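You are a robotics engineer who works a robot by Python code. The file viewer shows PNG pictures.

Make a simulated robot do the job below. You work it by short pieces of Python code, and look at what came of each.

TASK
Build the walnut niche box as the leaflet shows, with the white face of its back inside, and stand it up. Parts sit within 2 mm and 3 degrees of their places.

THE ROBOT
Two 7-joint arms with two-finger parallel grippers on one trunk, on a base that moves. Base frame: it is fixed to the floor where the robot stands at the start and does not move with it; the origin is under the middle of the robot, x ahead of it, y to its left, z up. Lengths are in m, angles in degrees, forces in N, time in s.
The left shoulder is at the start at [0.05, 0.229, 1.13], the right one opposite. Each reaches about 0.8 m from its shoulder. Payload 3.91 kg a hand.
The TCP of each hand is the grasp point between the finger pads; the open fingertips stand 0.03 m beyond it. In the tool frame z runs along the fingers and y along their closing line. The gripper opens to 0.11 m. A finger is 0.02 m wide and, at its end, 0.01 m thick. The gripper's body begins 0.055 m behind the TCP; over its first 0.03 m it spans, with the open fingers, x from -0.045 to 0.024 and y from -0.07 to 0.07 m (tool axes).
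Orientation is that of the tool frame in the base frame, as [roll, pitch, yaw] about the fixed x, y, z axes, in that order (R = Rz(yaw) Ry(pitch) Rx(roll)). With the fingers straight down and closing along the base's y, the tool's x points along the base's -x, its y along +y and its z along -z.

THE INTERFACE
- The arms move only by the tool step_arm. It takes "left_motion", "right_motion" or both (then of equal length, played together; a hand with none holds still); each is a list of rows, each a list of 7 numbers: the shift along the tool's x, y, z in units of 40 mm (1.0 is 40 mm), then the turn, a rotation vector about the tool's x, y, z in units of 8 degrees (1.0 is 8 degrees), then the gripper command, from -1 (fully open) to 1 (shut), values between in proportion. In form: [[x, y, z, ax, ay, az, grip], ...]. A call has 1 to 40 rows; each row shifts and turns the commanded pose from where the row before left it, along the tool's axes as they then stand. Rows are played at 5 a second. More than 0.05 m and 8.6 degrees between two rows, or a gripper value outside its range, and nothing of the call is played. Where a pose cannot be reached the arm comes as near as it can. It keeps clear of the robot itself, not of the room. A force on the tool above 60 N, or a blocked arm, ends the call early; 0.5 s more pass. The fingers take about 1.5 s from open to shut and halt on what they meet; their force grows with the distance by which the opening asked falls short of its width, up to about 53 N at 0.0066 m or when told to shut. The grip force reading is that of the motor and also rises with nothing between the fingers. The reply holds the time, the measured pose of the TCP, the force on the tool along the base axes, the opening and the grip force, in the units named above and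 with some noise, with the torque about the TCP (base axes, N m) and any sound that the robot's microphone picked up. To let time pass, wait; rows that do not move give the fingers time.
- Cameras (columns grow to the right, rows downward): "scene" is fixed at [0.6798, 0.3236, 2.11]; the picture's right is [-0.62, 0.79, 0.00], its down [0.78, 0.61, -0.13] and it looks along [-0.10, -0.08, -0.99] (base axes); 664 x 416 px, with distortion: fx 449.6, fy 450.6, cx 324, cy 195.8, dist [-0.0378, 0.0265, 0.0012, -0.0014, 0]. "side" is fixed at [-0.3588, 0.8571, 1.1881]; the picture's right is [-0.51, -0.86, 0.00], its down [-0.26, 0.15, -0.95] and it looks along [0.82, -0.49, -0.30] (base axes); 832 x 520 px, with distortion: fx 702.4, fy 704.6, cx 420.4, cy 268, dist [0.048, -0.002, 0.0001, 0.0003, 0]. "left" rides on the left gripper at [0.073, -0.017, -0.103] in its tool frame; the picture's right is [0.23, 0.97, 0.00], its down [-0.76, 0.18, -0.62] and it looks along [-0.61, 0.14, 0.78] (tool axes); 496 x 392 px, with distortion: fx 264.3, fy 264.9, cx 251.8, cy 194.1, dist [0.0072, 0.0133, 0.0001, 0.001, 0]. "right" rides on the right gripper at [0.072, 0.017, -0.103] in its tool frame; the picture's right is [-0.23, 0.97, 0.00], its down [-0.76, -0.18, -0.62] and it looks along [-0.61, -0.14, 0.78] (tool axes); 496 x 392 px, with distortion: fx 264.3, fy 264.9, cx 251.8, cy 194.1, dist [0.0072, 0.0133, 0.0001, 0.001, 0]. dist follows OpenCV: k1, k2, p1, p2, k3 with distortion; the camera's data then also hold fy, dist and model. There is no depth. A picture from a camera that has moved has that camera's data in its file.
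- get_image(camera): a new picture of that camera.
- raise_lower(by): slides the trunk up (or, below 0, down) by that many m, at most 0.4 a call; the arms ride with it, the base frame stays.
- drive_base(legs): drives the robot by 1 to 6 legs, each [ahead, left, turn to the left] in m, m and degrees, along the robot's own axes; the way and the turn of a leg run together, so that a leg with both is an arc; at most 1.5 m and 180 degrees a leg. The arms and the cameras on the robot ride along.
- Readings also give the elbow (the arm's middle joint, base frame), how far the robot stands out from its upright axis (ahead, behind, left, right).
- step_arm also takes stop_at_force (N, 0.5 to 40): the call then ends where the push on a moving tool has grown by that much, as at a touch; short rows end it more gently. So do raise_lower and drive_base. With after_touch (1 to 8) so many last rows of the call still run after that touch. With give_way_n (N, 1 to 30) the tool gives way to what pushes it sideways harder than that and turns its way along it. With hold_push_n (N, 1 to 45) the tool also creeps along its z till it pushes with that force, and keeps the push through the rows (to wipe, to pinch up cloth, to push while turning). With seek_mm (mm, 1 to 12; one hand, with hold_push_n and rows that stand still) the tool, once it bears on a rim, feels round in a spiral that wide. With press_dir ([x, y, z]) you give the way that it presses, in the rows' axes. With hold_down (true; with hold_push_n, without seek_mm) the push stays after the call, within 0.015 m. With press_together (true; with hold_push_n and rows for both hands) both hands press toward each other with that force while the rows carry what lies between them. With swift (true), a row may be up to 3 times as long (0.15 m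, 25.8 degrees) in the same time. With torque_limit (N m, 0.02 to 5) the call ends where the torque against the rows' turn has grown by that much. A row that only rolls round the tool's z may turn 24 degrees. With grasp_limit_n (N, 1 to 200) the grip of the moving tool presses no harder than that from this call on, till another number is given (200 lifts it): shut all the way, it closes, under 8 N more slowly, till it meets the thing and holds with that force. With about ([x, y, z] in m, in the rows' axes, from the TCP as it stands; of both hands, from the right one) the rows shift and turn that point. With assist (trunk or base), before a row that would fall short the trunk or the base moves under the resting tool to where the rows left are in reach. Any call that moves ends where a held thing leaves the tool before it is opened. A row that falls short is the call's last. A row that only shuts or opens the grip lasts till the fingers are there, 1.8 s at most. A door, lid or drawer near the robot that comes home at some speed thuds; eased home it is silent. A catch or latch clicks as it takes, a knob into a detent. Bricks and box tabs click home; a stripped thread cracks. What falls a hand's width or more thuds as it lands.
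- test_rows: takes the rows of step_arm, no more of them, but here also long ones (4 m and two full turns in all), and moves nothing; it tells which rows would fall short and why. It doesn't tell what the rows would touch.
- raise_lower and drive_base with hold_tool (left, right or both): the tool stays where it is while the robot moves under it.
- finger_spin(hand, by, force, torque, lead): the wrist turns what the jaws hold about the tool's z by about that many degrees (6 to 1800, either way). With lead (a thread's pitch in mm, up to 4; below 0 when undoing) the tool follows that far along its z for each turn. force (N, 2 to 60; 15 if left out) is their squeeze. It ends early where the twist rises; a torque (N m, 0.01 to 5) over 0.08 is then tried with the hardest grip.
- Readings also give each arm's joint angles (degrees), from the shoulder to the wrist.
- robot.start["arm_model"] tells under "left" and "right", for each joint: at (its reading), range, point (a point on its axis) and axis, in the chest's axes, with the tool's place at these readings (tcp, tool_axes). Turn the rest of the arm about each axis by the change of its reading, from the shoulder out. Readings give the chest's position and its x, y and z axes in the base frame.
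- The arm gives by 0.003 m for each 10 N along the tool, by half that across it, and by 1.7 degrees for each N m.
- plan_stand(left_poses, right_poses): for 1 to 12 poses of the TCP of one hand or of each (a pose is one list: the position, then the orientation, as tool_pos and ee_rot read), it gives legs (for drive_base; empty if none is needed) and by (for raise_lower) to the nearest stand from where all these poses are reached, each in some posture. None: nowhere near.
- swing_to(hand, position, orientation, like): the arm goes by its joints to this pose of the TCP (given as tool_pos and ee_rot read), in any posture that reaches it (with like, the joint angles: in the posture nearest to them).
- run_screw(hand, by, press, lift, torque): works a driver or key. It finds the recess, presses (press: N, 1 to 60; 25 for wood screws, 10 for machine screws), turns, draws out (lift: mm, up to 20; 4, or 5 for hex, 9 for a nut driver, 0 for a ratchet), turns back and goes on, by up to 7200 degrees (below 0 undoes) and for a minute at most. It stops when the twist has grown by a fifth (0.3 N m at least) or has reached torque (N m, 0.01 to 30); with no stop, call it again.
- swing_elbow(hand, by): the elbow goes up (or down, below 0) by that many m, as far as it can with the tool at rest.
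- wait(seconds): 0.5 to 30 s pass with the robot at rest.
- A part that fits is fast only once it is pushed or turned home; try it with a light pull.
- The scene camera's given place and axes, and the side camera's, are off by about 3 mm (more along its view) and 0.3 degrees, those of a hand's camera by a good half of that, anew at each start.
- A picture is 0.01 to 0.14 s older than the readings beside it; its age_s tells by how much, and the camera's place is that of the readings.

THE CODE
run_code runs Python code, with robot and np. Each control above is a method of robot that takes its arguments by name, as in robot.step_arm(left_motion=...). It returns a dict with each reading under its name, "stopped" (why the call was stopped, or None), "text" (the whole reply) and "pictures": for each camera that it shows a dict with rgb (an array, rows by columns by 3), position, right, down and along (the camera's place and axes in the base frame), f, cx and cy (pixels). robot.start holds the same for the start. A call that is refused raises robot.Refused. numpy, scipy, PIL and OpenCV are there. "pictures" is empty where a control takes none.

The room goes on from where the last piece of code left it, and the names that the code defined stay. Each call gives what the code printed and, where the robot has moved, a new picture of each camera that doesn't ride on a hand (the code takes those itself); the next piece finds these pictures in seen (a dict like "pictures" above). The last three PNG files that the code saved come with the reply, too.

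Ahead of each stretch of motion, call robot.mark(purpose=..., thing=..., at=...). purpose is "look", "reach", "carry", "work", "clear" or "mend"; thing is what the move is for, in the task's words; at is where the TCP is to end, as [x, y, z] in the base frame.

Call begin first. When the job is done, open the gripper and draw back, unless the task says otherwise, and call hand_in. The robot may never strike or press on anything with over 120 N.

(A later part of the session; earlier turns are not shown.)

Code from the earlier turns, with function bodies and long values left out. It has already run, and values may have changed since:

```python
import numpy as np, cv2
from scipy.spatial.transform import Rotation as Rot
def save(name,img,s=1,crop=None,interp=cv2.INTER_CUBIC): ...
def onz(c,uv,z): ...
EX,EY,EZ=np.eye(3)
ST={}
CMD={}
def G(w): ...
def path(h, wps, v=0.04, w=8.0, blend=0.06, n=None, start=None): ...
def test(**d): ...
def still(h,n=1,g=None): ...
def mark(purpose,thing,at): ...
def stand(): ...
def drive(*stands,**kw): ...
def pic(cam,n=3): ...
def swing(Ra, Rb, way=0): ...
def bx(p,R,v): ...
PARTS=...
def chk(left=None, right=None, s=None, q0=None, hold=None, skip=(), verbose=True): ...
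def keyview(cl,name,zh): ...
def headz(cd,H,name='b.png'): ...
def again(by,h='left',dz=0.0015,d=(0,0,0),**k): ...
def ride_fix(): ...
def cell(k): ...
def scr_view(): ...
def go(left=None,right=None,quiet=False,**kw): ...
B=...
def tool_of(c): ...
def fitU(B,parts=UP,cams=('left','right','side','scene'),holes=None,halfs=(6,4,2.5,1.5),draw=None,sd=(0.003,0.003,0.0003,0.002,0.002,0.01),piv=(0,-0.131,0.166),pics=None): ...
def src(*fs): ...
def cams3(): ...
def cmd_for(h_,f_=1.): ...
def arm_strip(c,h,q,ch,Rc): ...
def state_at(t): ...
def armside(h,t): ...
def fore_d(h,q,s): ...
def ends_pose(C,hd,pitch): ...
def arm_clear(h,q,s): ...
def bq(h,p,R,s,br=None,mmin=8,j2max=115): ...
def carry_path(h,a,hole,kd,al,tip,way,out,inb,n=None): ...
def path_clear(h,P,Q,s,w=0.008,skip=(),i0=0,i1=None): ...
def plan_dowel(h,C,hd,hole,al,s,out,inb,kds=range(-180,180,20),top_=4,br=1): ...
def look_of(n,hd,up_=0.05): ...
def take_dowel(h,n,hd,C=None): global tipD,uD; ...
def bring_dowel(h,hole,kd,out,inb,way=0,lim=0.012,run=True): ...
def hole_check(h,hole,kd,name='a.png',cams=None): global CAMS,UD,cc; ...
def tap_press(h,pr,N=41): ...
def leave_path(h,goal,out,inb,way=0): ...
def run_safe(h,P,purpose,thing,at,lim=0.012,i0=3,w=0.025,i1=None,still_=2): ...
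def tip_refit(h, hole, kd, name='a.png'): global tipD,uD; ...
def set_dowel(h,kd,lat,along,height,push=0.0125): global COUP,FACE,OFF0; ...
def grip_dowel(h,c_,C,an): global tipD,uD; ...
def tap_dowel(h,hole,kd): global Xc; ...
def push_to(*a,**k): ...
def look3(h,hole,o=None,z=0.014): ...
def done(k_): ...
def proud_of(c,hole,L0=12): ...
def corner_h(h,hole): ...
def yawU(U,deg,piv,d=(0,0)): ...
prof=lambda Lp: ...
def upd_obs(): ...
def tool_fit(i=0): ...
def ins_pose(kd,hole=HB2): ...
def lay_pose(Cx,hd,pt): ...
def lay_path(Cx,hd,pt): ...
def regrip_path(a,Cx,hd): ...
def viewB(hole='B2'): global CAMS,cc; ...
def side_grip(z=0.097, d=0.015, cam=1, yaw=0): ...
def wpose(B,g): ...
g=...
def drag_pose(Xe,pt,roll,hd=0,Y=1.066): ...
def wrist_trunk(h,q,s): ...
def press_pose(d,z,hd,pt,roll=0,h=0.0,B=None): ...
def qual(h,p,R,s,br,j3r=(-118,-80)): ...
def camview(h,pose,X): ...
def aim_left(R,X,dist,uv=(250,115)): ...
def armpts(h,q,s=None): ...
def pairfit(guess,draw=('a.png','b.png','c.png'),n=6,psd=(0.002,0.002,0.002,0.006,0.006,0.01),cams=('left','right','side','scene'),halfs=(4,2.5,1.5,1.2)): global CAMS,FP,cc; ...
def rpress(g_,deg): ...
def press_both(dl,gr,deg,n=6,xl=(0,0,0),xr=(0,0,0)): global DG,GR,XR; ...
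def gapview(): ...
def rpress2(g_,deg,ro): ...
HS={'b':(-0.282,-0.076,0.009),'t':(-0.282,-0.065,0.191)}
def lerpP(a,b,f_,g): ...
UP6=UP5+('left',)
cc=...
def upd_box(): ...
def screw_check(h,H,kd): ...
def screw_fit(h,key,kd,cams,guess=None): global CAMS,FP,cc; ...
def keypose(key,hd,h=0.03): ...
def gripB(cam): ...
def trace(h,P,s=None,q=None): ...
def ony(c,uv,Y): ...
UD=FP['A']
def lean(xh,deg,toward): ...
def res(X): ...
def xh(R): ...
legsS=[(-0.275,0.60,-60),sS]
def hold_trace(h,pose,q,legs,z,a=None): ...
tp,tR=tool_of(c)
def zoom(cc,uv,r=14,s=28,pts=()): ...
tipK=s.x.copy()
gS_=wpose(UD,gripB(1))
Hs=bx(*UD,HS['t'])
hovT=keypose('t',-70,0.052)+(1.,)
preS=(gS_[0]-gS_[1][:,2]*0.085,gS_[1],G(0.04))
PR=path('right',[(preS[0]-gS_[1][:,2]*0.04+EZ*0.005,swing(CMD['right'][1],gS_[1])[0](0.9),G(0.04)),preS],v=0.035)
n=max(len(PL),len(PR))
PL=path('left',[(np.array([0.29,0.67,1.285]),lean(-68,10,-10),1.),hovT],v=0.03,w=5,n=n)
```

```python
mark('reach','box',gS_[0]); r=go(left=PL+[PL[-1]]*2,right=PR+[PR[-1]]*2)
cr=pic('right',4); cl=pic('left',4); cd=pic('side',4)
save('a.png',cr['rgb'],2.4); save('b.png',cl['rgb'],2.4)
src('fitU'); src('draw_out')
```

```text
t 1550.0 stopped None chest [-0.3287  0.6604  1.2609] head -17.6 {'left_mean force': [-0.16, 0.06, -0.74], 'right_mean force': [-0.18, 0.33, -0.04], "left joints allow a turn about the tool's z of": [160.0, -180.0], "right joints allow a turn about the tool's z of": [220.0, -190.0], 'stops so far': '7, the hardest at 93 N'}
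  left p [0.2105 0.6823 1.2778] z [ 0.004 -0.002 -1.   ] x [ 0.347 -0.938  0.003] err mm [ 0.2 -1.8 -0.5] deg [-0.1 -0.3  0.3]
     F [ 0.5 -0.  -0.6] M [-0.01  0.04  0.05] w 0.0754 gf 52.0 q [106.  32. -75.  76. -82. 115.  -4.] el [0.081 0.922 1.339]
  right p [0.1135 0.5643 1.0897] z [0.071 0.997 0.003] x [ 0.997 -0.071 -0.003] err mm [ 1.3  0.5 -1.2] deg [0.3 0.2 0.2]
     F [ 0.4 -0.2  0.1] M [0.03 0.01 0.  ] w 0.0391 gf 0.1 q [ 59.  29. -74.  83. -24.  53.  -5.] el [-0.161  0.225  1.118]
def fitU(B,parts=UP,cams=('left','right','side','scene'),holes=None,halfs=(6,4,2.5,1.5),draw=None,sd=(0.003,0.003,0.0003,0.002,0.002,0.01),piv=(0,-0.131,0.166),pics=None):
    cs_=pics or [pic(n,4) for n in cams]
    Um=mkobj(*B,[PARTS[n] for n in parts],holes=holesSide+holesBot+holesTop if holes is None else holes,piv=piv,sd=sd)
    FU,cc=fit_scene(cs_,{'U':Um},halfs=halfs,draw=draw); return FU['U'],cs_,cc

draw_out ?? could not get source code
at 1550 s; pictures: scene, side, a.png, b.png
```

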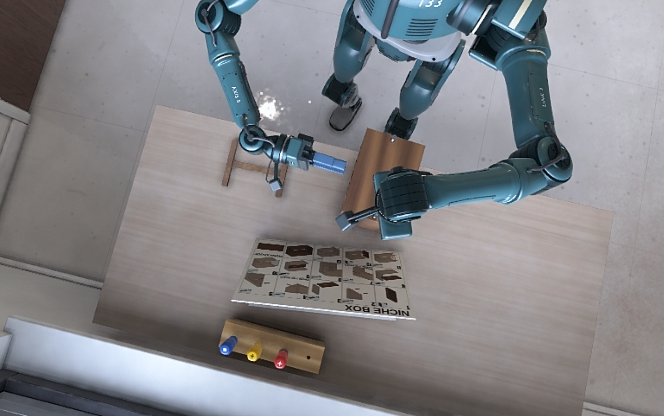

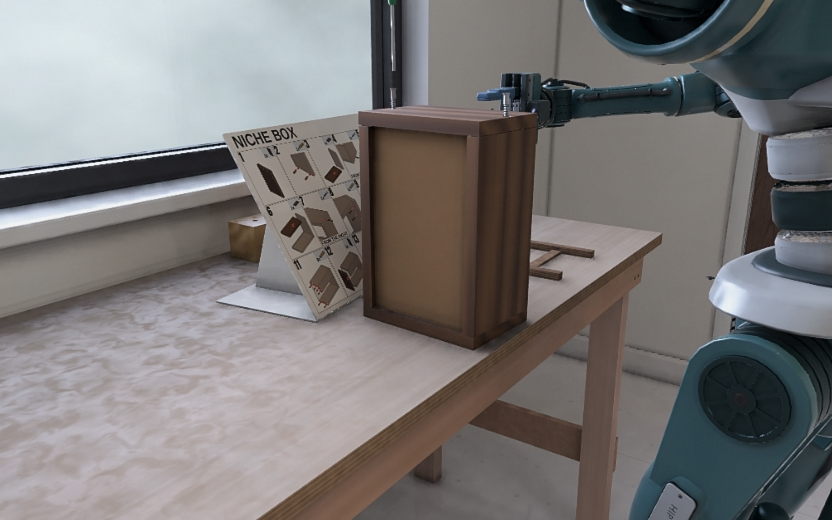

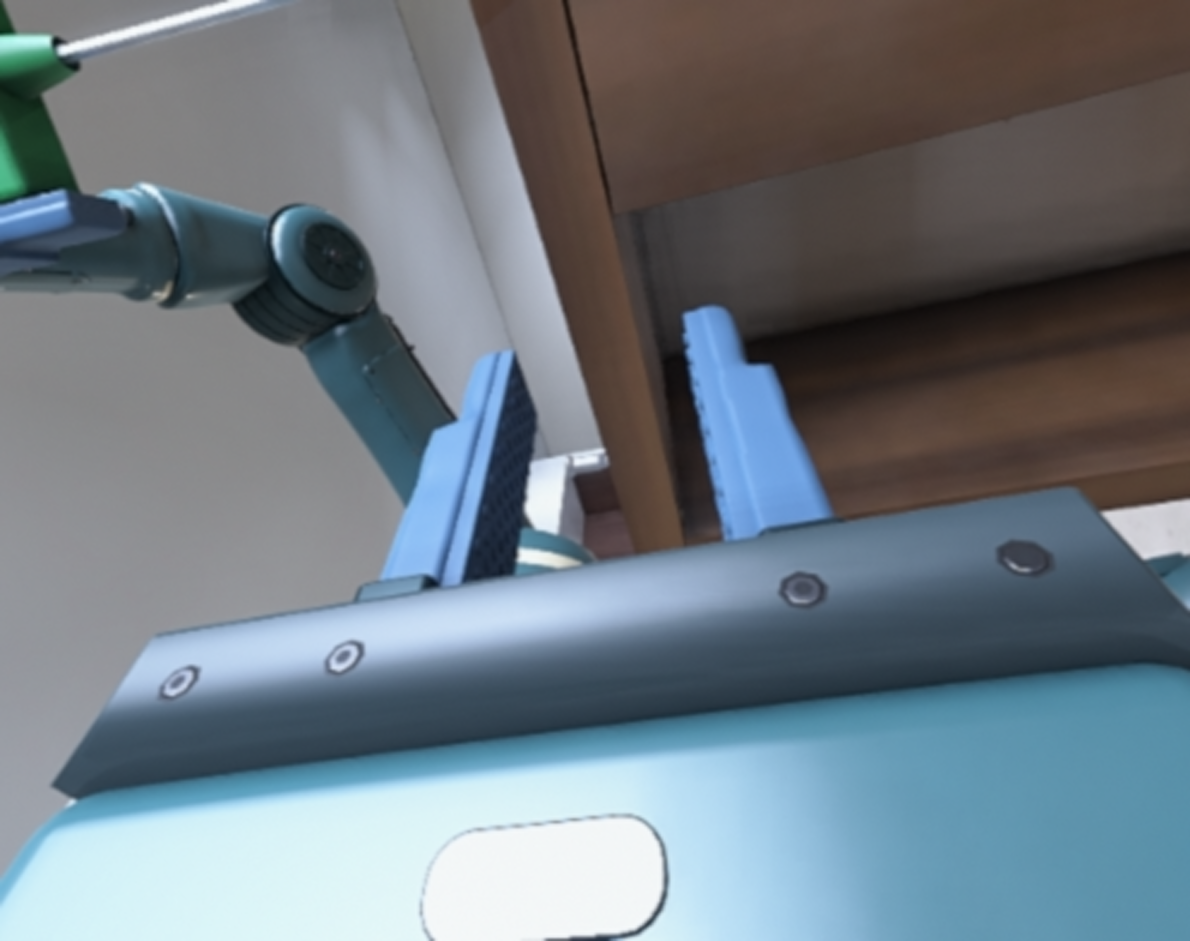

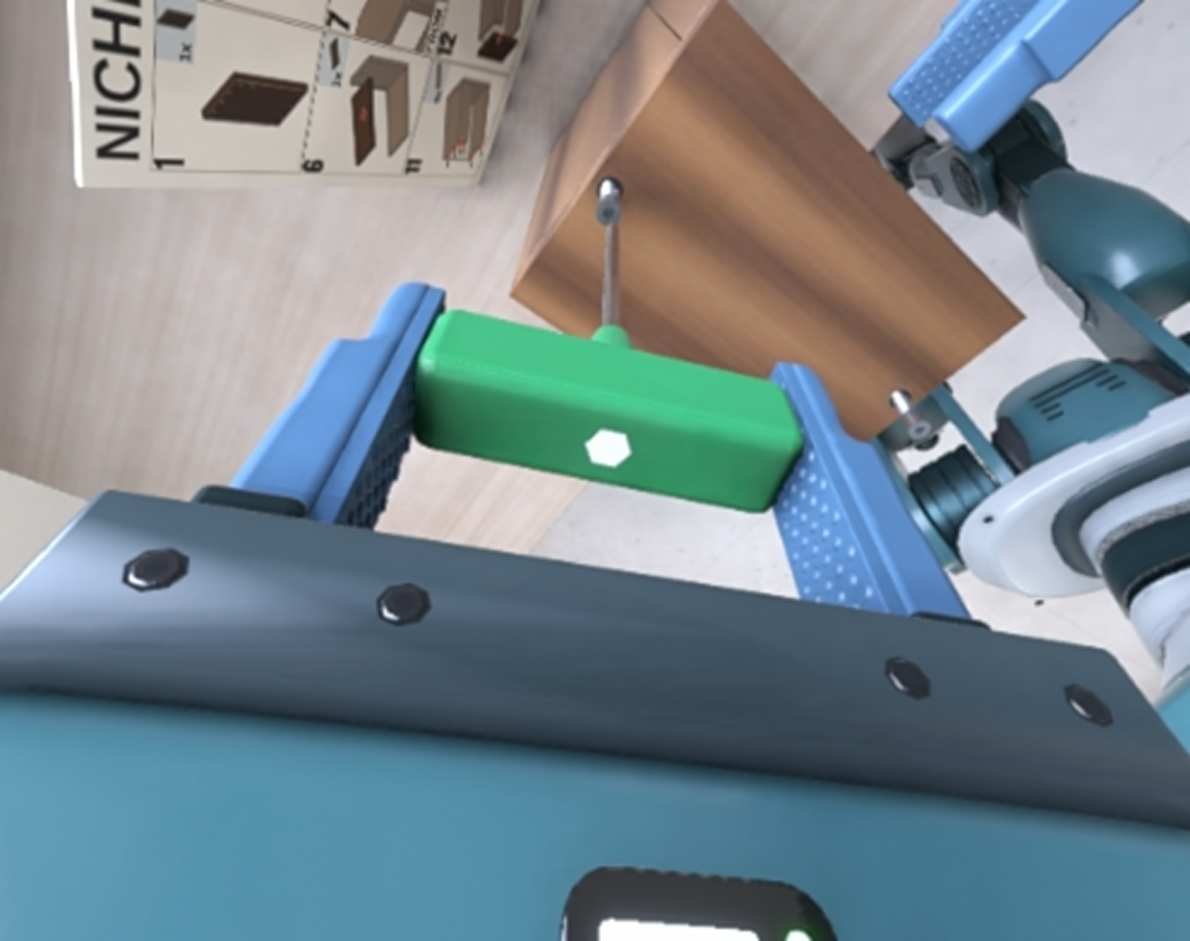

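```python
B,cs_,cc=fitU(UD,parts=UP6,holes=[],pics=[cr,cl,cd,pic('scene',4)],halfs=(5,3,2,1.5),piv=(-0.273,-0.1,0.1),draw='a.png')
print(B[0],UD[0],Rot.from_matrix(B[1]@UD[1].T).as_rotvec(degrees=True))
for k,c_ in zip(('right','left'),cc[:2]):
    tp,tR=tool_of(c_); print(k,tp,ST[k]['p'],CMD[k][0])
tp,tR=tool_of(cc[0]); g=wpose(B,gripB(1)); print('grip in tool',tR.T@(g[0]-tp),Rot.from_matrix(tR.T@g[1]).as_rotvec(degrees=True))
```

```text
U moved [-1.1  0.9 -0. ] [-0.05 -0.1  -0.05] sd [0.5 0.5 0.3] [0.04 0.03 0.04]
 cams [('right', [-0.3, -0.5, -0.4]), ('left', [0.6, 0.9, 1.5]), ('side', [0.0, -1.3, -1.4]), ('scene', [-0.3, 0.7, 0.1])]
 fits [('right', 'U', 59, 0.2), ('left', 'U', 65, 0.6), ('side', 'U', 145, 0.5), ('scene', 'U', 16, 1.1)]
Traceback (most recent call last):
  File "code486", line 1, in <module>
    B,cs_,cc=fitU(UD,parts=UP6,holes=[],pics=[cr,cl,cd,pic('scene',4)],halfs=(5,3,2,1.5),piv=(-0.273,-0.1,0.1),draw='a.png')
             ~~~~^^^^^^^^^^^^^^^^^^^^^^^^^^^^^^^^^^^^^^^^^^^^^^^^^^^^^^^^^^^^^^^^^^^^^^^^^^^^^^^^^^^^^^^^^^^^^^^^^^^^^^^^^^^
  File "code245", line 4, in fitU
    FU,cc=fit_scene(cs_,{'U':Um},halfs=halfs,draw=draw); return FU['U'],cs_,cc
          ~~~~~~~~~^^^^^^^^^^^^^^^^^^^^^^^^^^^^^^^^^^^^
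ValueError: unknown file extension:
at 1550 s; pictures: none, as the robot has not moved
```

```python
B,cs_,cc=fitU(UD,parts=UP6,holes=[],pics=[cr,cl,cd,pic('scene',4)],halfs=(5,3,2,1.5),piv=(-0.273,-0.1,0.1))
print(B[0],UD[0],Rot.from_matrix(B[1]@UD[1].T).as_rotvec(degrees=True))
for k,c_ in zip(('right','left'),cc[:2]):
    tp,tR=tool_of(c_); print(k,tp,ST[k]['p'],CMD[k][0])
tp,tR=tool_of(cc[0]); g=wpose(B,gripB(1)); print('grip in tool',tR.T@(g[0]-tp),Rot.from_matrix(tR.T@g[1]).as_rotvec(degrees=True))
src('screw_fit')
```

```text
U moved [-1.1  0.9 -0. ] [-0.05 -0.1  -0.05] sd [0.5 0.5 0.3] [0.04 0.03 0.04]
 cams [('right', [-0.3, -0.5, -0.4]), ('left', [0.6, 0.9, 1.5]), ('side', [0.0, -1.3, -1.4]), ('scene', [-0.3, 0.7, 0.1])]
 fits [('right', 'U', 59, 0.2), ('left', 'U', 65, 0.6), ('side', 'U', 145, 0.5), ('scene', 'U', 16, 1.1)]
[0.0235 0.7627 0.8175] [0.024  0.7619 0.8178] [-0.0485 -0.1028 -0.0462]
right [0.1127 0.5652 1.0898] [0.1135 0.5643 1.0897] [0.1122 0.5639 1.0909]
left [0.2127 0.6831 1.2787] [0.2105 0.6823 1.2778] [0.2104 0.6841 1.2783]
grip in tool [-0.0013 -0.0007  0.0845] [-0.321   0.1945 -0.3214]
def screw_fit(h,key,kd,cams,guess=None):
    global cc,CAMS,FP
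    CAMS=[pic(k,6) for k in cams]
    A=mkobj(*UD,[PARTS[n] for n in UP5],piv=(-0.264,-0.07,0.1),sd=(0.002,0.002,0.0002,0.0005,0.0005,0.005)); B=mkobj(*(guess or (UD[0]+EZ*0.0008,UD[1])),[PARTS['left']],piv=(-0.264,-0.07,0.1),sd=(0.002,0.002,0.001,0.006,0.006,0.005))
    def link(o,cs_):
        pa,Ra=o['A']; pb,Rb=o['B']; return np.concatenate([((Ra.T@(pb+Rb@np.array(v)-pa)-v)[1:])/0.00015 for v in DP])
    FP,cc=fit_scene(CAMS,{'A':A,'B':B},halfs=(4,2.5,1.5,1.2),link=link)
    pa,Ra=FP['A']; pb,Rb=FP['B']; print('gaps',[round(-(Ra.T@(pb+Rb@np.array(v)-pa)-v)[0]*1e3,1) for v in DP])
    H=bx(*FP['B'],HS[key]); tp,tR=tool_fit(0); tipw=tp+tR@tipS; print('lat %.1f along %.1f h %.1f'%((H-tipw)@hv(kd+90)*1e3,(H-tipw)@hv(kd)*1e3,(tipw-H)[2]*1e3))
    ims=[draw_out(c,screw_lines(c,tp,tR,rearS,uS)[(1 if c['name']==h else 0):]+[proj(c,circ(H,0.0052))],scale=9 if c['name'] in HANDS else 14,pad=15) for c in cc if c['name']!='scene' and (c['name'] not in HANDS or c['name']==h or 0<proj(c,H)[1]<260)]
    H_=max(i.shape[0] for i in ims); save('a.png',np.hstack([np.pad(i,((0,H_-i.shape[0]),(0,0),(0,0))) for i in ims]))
at 1550 s; pictures: none, as the robot has not moved
```

```python
UD=B; upd_box(); Hs=bx(*UD,HS['t'])
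dG=tR.T@(g[0]-tp); dRG=tR.T@g[1]
gS_=(CMD['right'][0]+CMD['right'][1]@dG,CMD['right'][1]@dRG,G(0.04))
f,c,tip,tRl=keyview(cl,'a.png',Hs[2]+0.033); headz(cd,Hs); print(tip,Hs)
```

```text
[0.2121 0.6816 1.1523] [0.2084 0.6838 1.1   ]
at 1550 s; pictures: a.png, b.png
```

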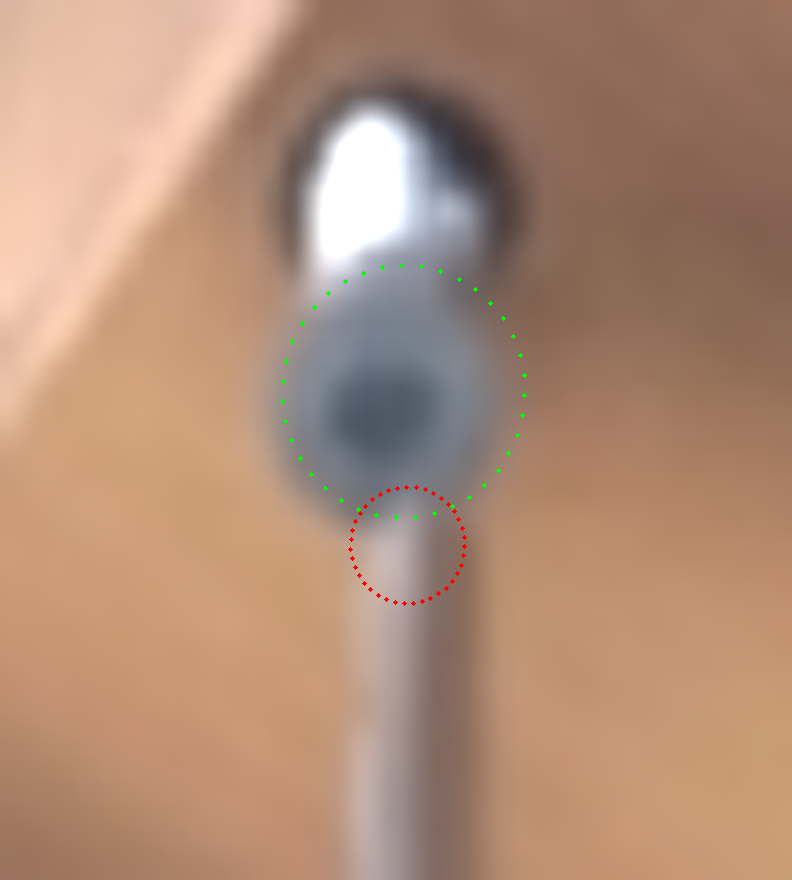

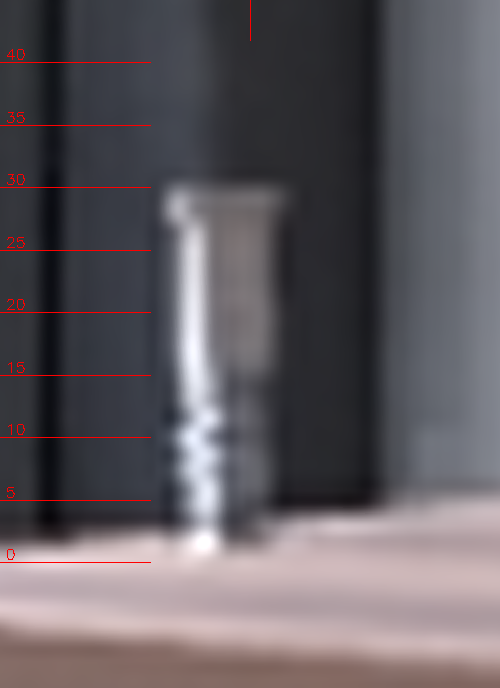

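```python
tpl,tRl=tool_of(cc[1]); tipw=tpl+tRl@tipK; head=onz(cc[1],f(380,405),Hs[2]+0.029); print('head',head,'tip',tipw,'hole',Hs,'hole seen',onz(cc[1],f(400,207),Hs[2]))
dl=head+EZ*0.006-tipw; print(dl)
p,R,_=CMD['left']; aim=(p+dl,R,1.)
PR=path('right',[gS_],v=0.02); PL=path('left',[aim],n=len(PR))
chk(left=PL,right=PR)
if test(left=PL,right=PR):
    mark('reach','box',gS_[0]); r=go(left=PL+[aim],right=PR+[gS_],stop_at_force=12)
    if not r['stopped']: r=go(right=still('right',4,1.))
```

```text
head [0.212  0.6851 1.129 ] tip [0.2121 0.6816 1.1523] hole [0.2084 0.6838 1.1   ] hole seen [0.2112 0.6844 1.1   ]
[-0.0002  0.0035 -0.0173]
  left n 6 err 0.0000 margin 13 jump 24 j2max 32 q [ 126.   32. -111.   79.  -61.   95.  -10.] el [0.05 0.94 1.41]
  right n 6 err 0.0000 margin 42 jump 2 j2max 29 q [ 59.  19. -76.  83. -28.  43.  -2.] el [-0.13  0.27  1.11]
   {'l-arm': (0.213, ('wrist', 'scrT', 5)), 'l-hand': (0.184, ('hand', 'scrT', 5)), 'l-finger': (0.098, ('finger', 'scrT', 5)), 'r-arm': (0.052, ('wrist', 'U5', 5)), 'r-hand': (0.022, ('hand', 'U5', 5)), 'r-finger': (0.01, ('finger', 'U5', 3)), 'l-r': (0.127, ('finger', 'hand', 5))}
test(6 rows): every row is in reach
t 1553.8 stopped None chest [-0.3286  0.6606  1.2611] head -17.5 {"left joints allow a turn about the tool's z of": [170.0, -180.0], "right joints allow a turn about the tool's z of": [230.0, -190.0], 'stops so far': '7, the hardest at 93 N'}
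  left p [0.2093 0.6878 1.2625] z [ 0.004 -0.    -1.   ] x [ 0.347 -0.938  0.002] err mm [-0.9  0.2  1.5] deg [-0.  -0.2  0.3]
     F [-0.2 -0.8 -0.8] M [0.   0.   0.02] w 0.0754 gf 52.3 q [111.  34. -87.  79. -75. 107.  -4.] el [0.074 0.937 1.358]
  right p [0.1176 0.6483 1.0919] z [ 0.078  0.997 -0.003] x [ 0.997 -0.078  0.003] err mm [0.3 0.1 0.3] deg [0.2 0.1 0. ]
     F [-0.1 -0.9 -0.7] M [ 0.   -0.01 -0.03] w 0.0391 gf 0.1 q [ 59.  20. -77.  83. -27.  43.  -3.] el [-0.127  0.268  1.113]
t 1555.2 stopped None chest [-0.3289  0.6605  1.2611] head -17.6 {'left_mean force': [0.01, 0.03, -0.83], 'right_mean force': [0.1, -0.01, 1.43], "right joints allow a turn about the tool's z of": [230.0, -190.0], 'stops so far': '7, the hardest at 93 N'}
  right p [0.1175 0.6481 1.0924] z [0.078 0.997 0.   ] x [ 0.997 -0.078  0.003] err mm [ 0.2 -0.1  0.8] deg [0.4 0.1 0. ]
     F [0.4 0.1 2. ] M [0.26 0.03 0.31] w 0.0177 gf 53.3 q [ 59.  20. -77.  83. -27.  43.  -3.] el [-0.133  0.267  1.109]
at 1555 s; pictures: scene, side
```

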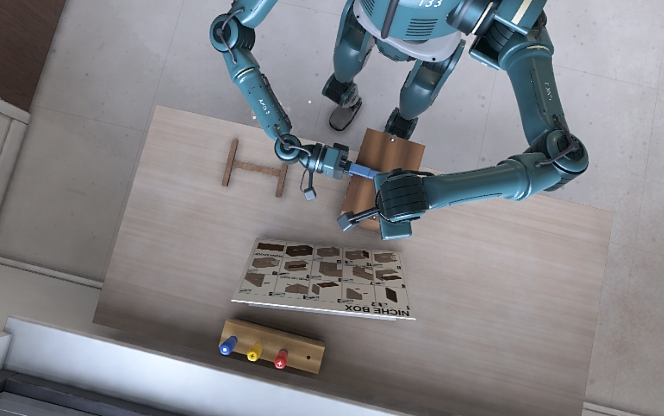

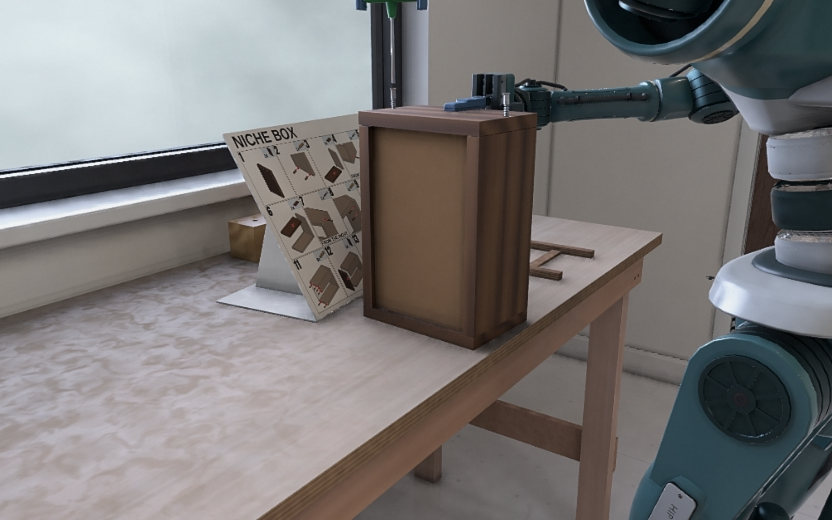

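```python
gR0=CMD['right']; p,R,_=gR0
mark('work','box',p); r=go(right=[(p-EZ*0.003,R,1.),(p-EZ*0.006,R,1.)]+[(p-EZ*0.008,R,1.)]*4)
cl,cd,f,c,tip=scr_view()
```

```text
t 1556.5 stopped None chest [-0.3294  0.6612  1.2597] head -17.6 {'left_mean force': [0.3, -0.02, -0.59], 'right_mean force': [1.04, -1.11, 16.27], "right joints allow a turn about the tool's z of": [230.0, -190.0], 'stops so far': '7, the hardest at 93 N'}
  right p [0.1174 0.648  1.0923] z [0.076 0.997 0.   ] x [ 0.997 -0.076  0.005] err mm [ 0.1 -0.1  8.7] deg [0.4 0.  0.1]
     F [ 2.2 -2.9 15.6] M [0.19 0.11 0.39] w 0.0177 gf 53.1 q [ 59.  19. -77.  82. -27.  43.  -3.] el [-0.13   0.267  1.11 ]
tip [0.2093 0.6848 1.1357]
at 1557 s; pictures: scene, side, a.png, b.png
```

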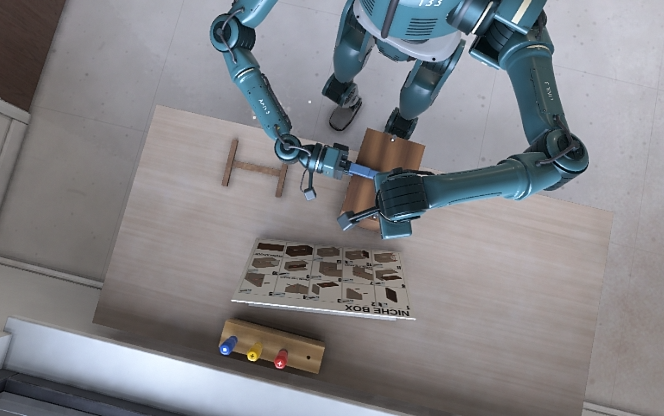

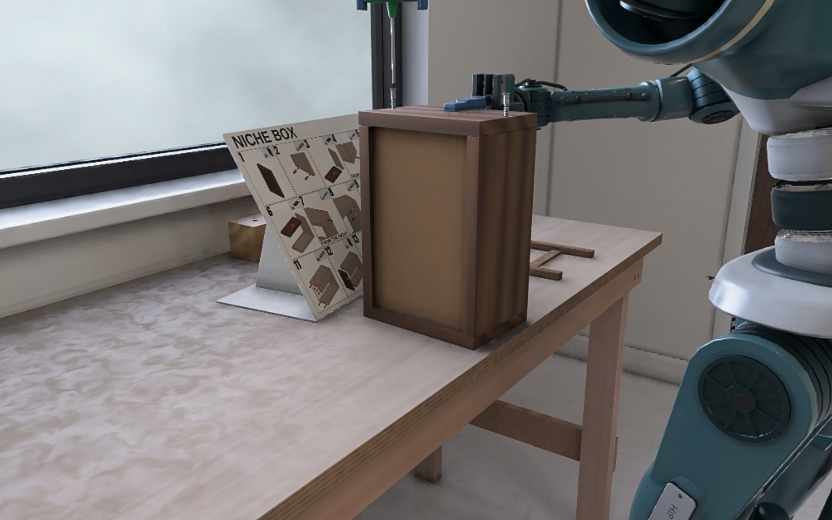

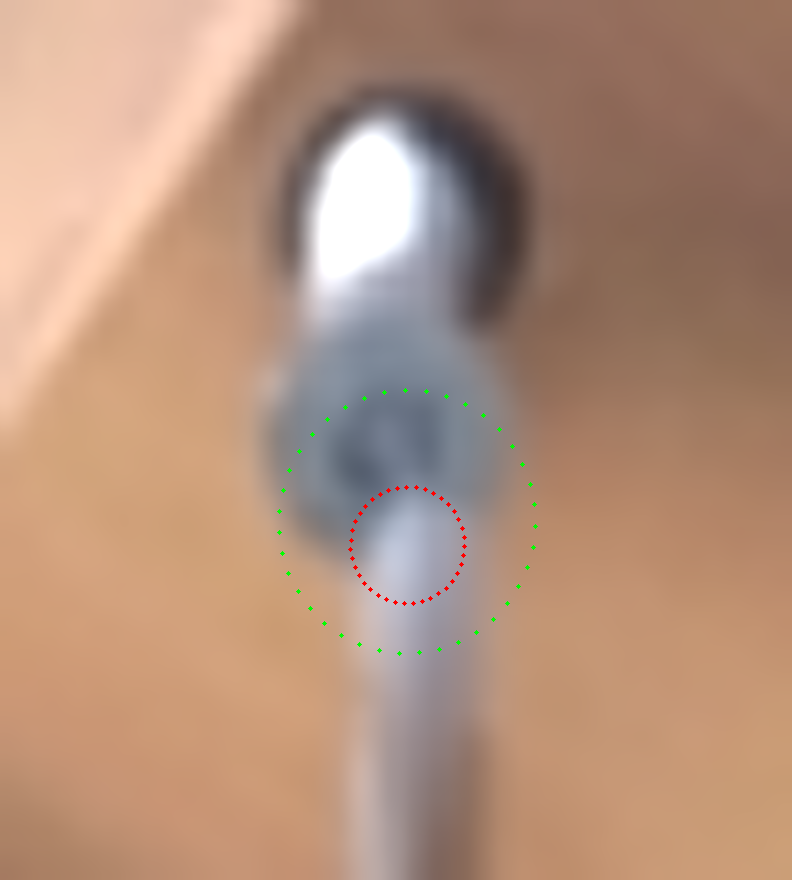

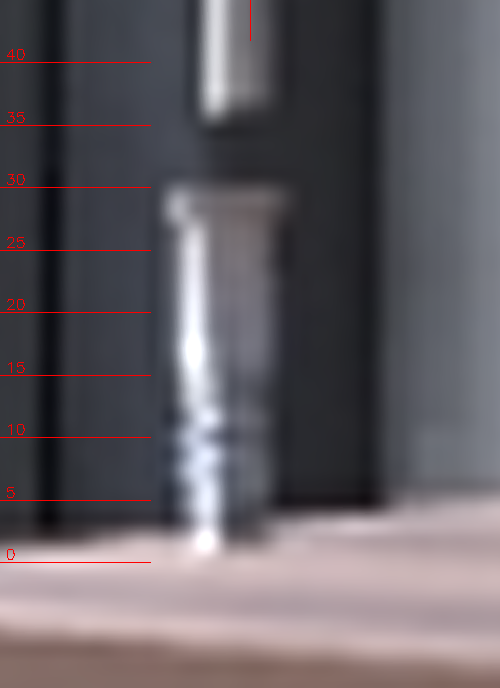

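```python
head=onz(c,f(388,440),tip[2]-0.0055); d=head-tip; d[2]=0; print(d)
mark('work','screw',head+EZ*0.1264)
r=again(900,dz=0.,d=d)
print(r['text'][-600:])
cl,cd,f,c,tip=scr_view()
```

```text
[ 0.0019 -0.0015  0.    ]
{'stops so far': '7, the hardest at 93 N', 'turned': 601.0} stopped None dt 54 tip [0.2101 0.6842 1.1257] z [ 0.001 -0.015 -1.   ] q [ 109.   34.  -86.   80.  -76.  106. -129.] w 0.0753 F other [-3.5 -0.4 15.4]
l_pos: [0.4748, 0.2875, 1.0918]
right_ee_rot: [-89.9, -0.3, 20.6]
right_force: [-3.0, -1.8, 15.4]
right_wrist_torque: [-0.37, 0.12, -0.94]
right_grip_width: 0.0177
right_grip_force: 53.1
right_joint angles: [59.2, 19.4, -77.0, 82.5, -26.6, 43.0, -3.2]
right_elbow: [0.4121, -0.1618, 1.1096]
trunk travel left (down, up): [-0.48, 0.023]
robot x, y, heading: [0.0671, 0.1099, 7.2]
stands out: [0.553, 0.295, 0.452, 0.381]
chest position: [0.065, 0.111, 1.2605]
chest axes: [[0.9918, 0.1275, 0.0012], [-0.1275, 0.9918, 0.0004], [-0.0011, -0.0006, 1.0]]
stops so far: 7, the hardest at 93 N
turned: 601.0
tip [0.2091 0.6821 1.1255]
at 1612 s; pictures: scene, side, a.png, b.png
```

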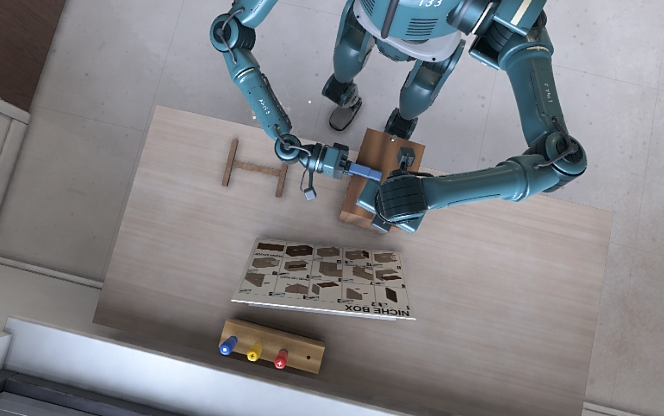

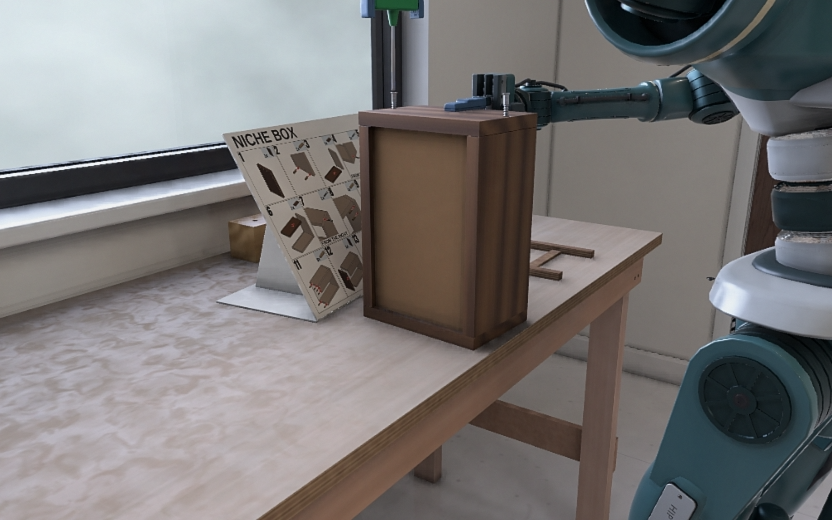

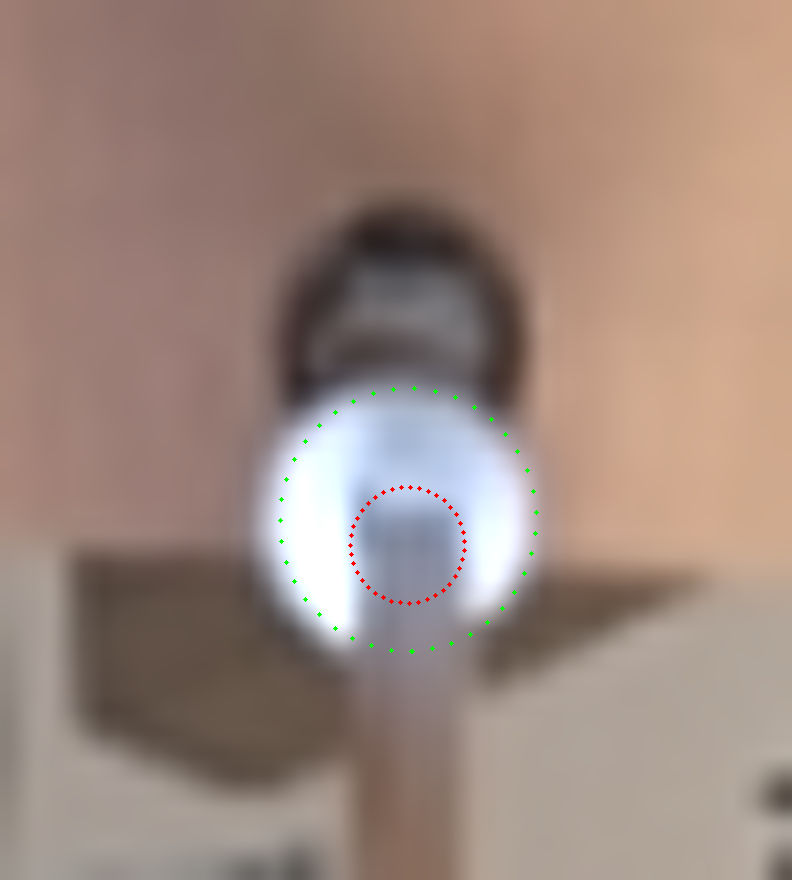

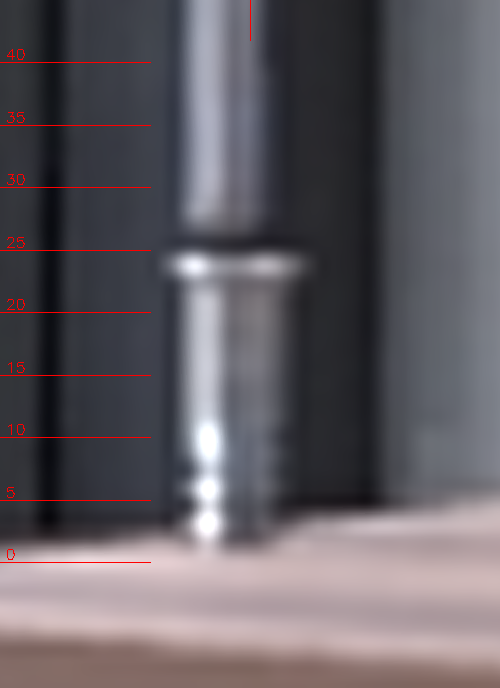

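```python
p,R,_=CMD['right']; r=go(right=[(p-EZ*0.004,R,1.)]+[(p-EZ*0.007,R,1.)]*2)
def recentre(px,zdrop):
    h_=onz(c,f(*px),tip[2]-zdrop); d=h_-tip; d[2]=0; print('d',d*1e3); return d
r=again(1200,dz=0.003,d=recentre((395,528),0.001))
print(ST['right']['M'],ST['right']['F'])
cl,cd,f,c,tip=scr_view()
```

```text
t 1612.3 stopped None chest [-0.3305  0.6608  1.2598] head -17.6 {"right joints allow a turn about the tool's z of": [230.0, -190.0], 'stops so far': '7, the hardest at 93 N'}
  right p [0.1159 0.6484 1.0918] z [0.074 0.997 0.002] x [ 0.997 -0.074  0.005] err mm [-1.4  0.2 15.2] deg [0.5 0.  0.2]
     F [ 0.6 -2.  29.3] M [0.11 0.24 0.96] w 0.0177 gf 52.9 q [ 59.  19. -77.  82. -27.  43.  -3.] el [-0.128  0.268  1.11 ]
d [-0.3623 -0.4893  0.    ]
{'stops so far': '7, the hardest at 93 N', 'turned': 612.0} stopped None dt 47 tip [0.2088 0.6852 1.1205] z [-0.002 -0.01  -1.   ] q [ 109.   34.  -87.   80.  -76.  106. -126.] w 0.0753 F other [-4.  -0.3 28.2]
[-0.5043  0.4101 -0.99  ] [-4.0166 -0.3424 28.2   ]
tip [0.2092 0.6866 1.1209]
at 1661 s; pictures: scene, side, a.png, b.png
```

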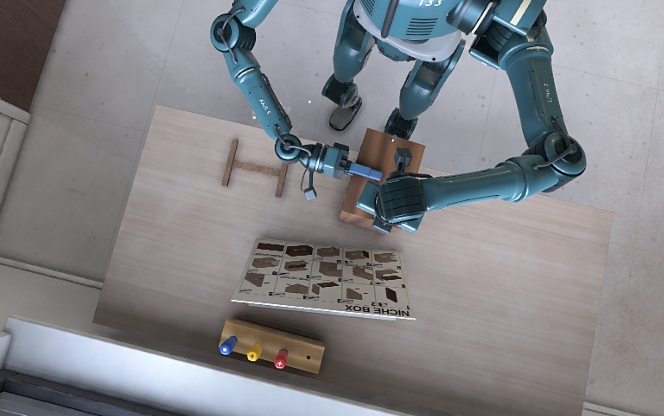

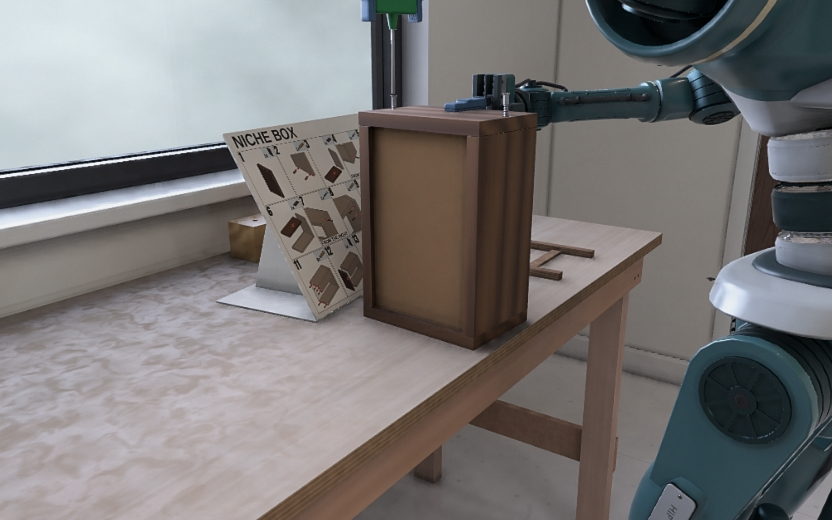

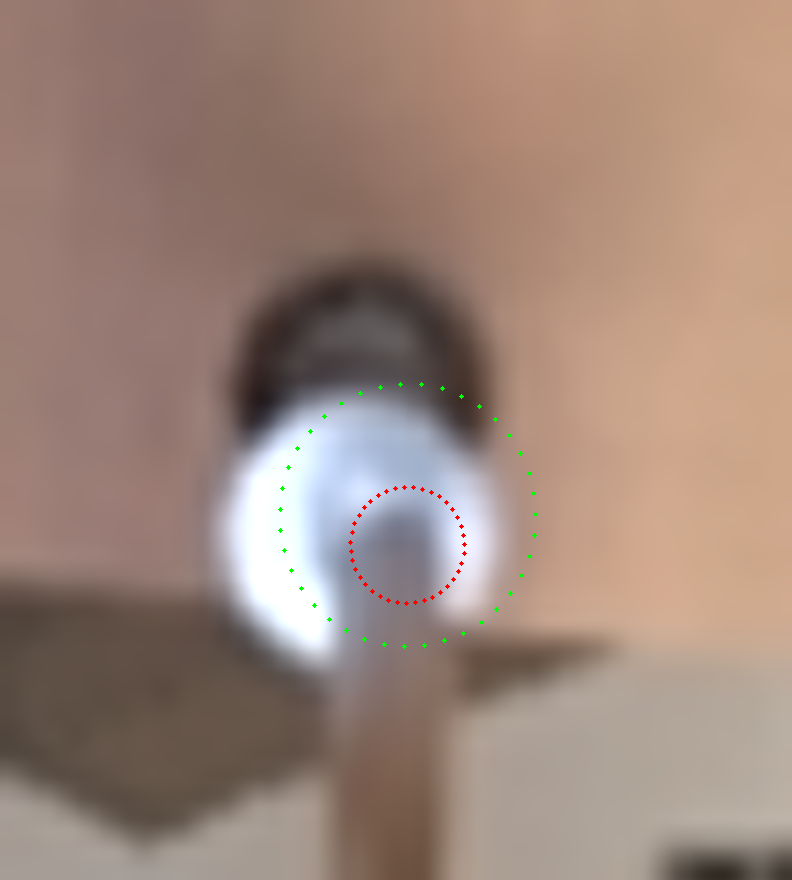

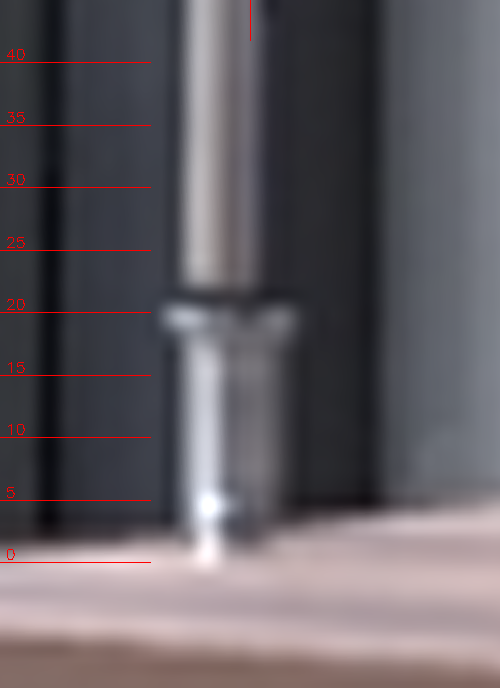

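```python
def retip(px):
    global tipK,tip
    tp_,tR_=tool_of(c); X=onz(c,f(*px),tip[2]); v=tR_.T@(X-tip); tipK=tipK+np.r_[v[:2],0]; tip=tp_+tR_@tipK; print('tipK',tipK)
retip((388,552))
r=again(1200,dz=0.003,d=recentre((358,535),0.001))
print(ST['right']['M'],ST['right']['F'])
cl,cd,f,c,tip=scr_view()
```

```text
tipK [0.0004 0.0006 0.1264]
d [-0.302  -1.1735  0.    ]
{'stops so far': '7, the hardest at 93 N', 'turned': 622.0} stopped None dt 50 tip [0.2093 0.6846 1.1165] z [ 0.  0. -1.] q [ 109.   34.  -87.   80.  -76.  106. -125.] w 0.0753 F other [-2.2  0.3 27.4]
[-0.2564  0.3503 -0.55  ] [-2.1576  0.3389 27.4   ]
tip [0.209  0.6845 1.1158]
at 1711 s; pictures: scene, side, a.png, b.png
```

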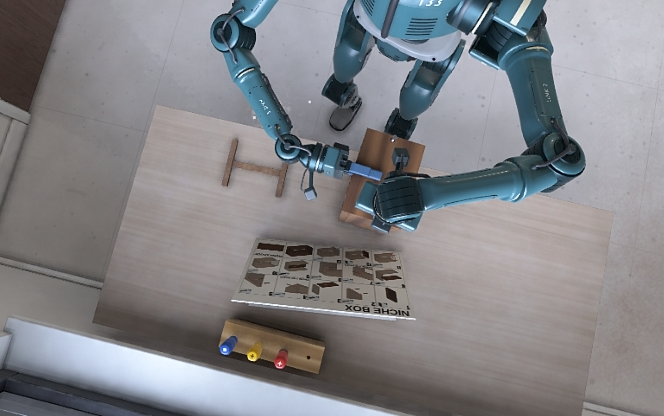

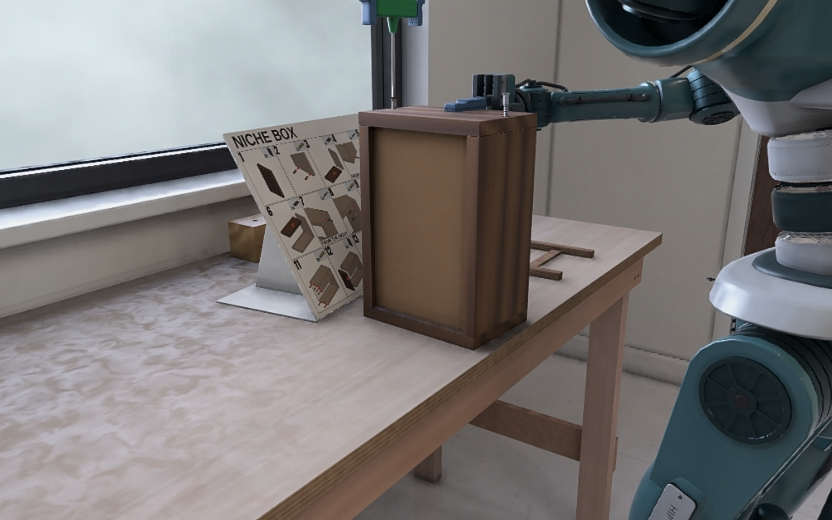

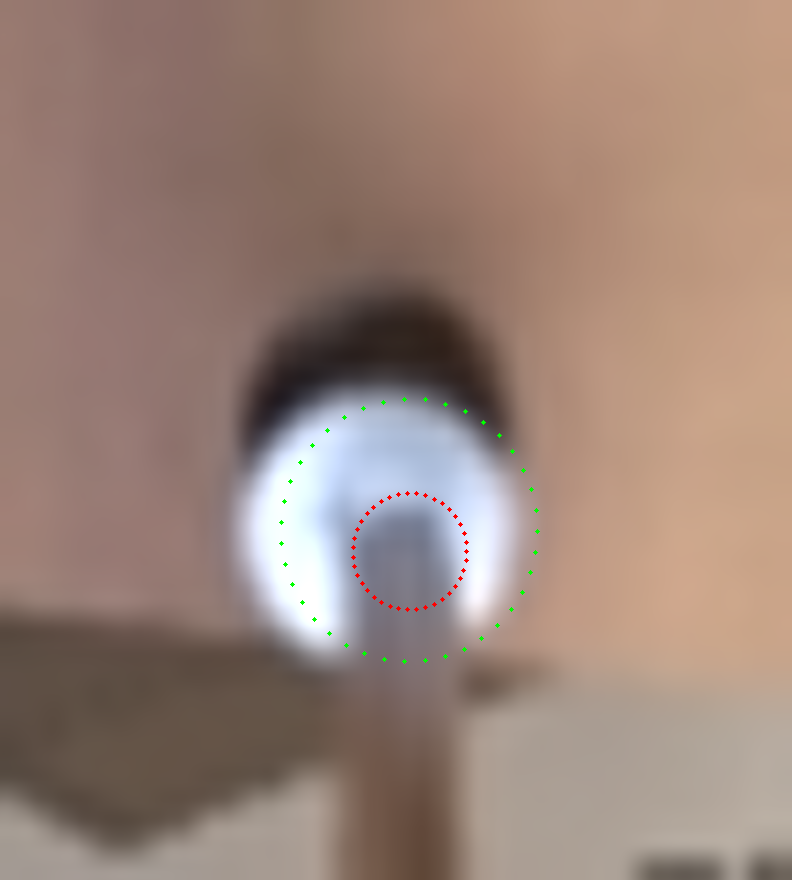

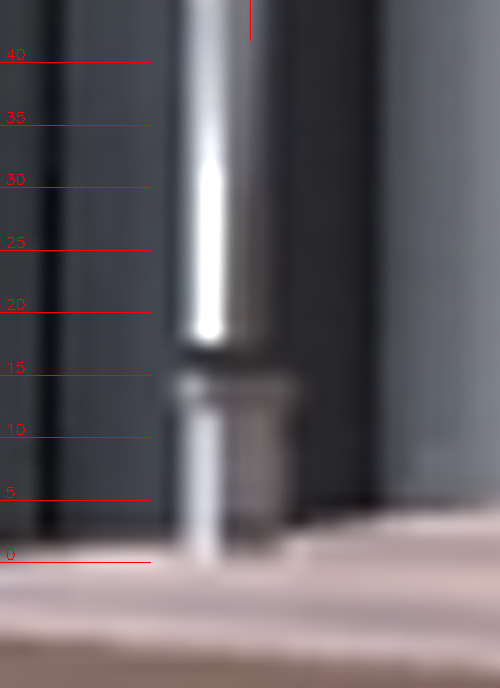

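```python
retip((402,552))
r=again(1200,dz=0.002,d=recentre((378,530),0.0015))
print(ST['right']['M'],ST['right']['F'])
cl,cd,f,c,tip=scr_view()
```

```text
tipK [0.0003 0.0003 0.1264]
d [-0.3222 -0.9374  0.    ]
{'stops so far': '7, the hardest at 93 N', 'turned': 802.0} stopped None dt 56 tip [0.2101 0.6844 1.1098] z [ 0.     0.002 -1.   ] q [ 107.   35.  -86.   81.  -78.  106. -120.] w 0.0753 F other [-1.9  0.4 27.6]
[-0.0436  0.2627 -0.31  ] [-1.892   0.4362 27.6   ]
tip [0.2093 0.6837 1.1095]
at 1767 s; pictures: scene, side, a.png, b.png
```

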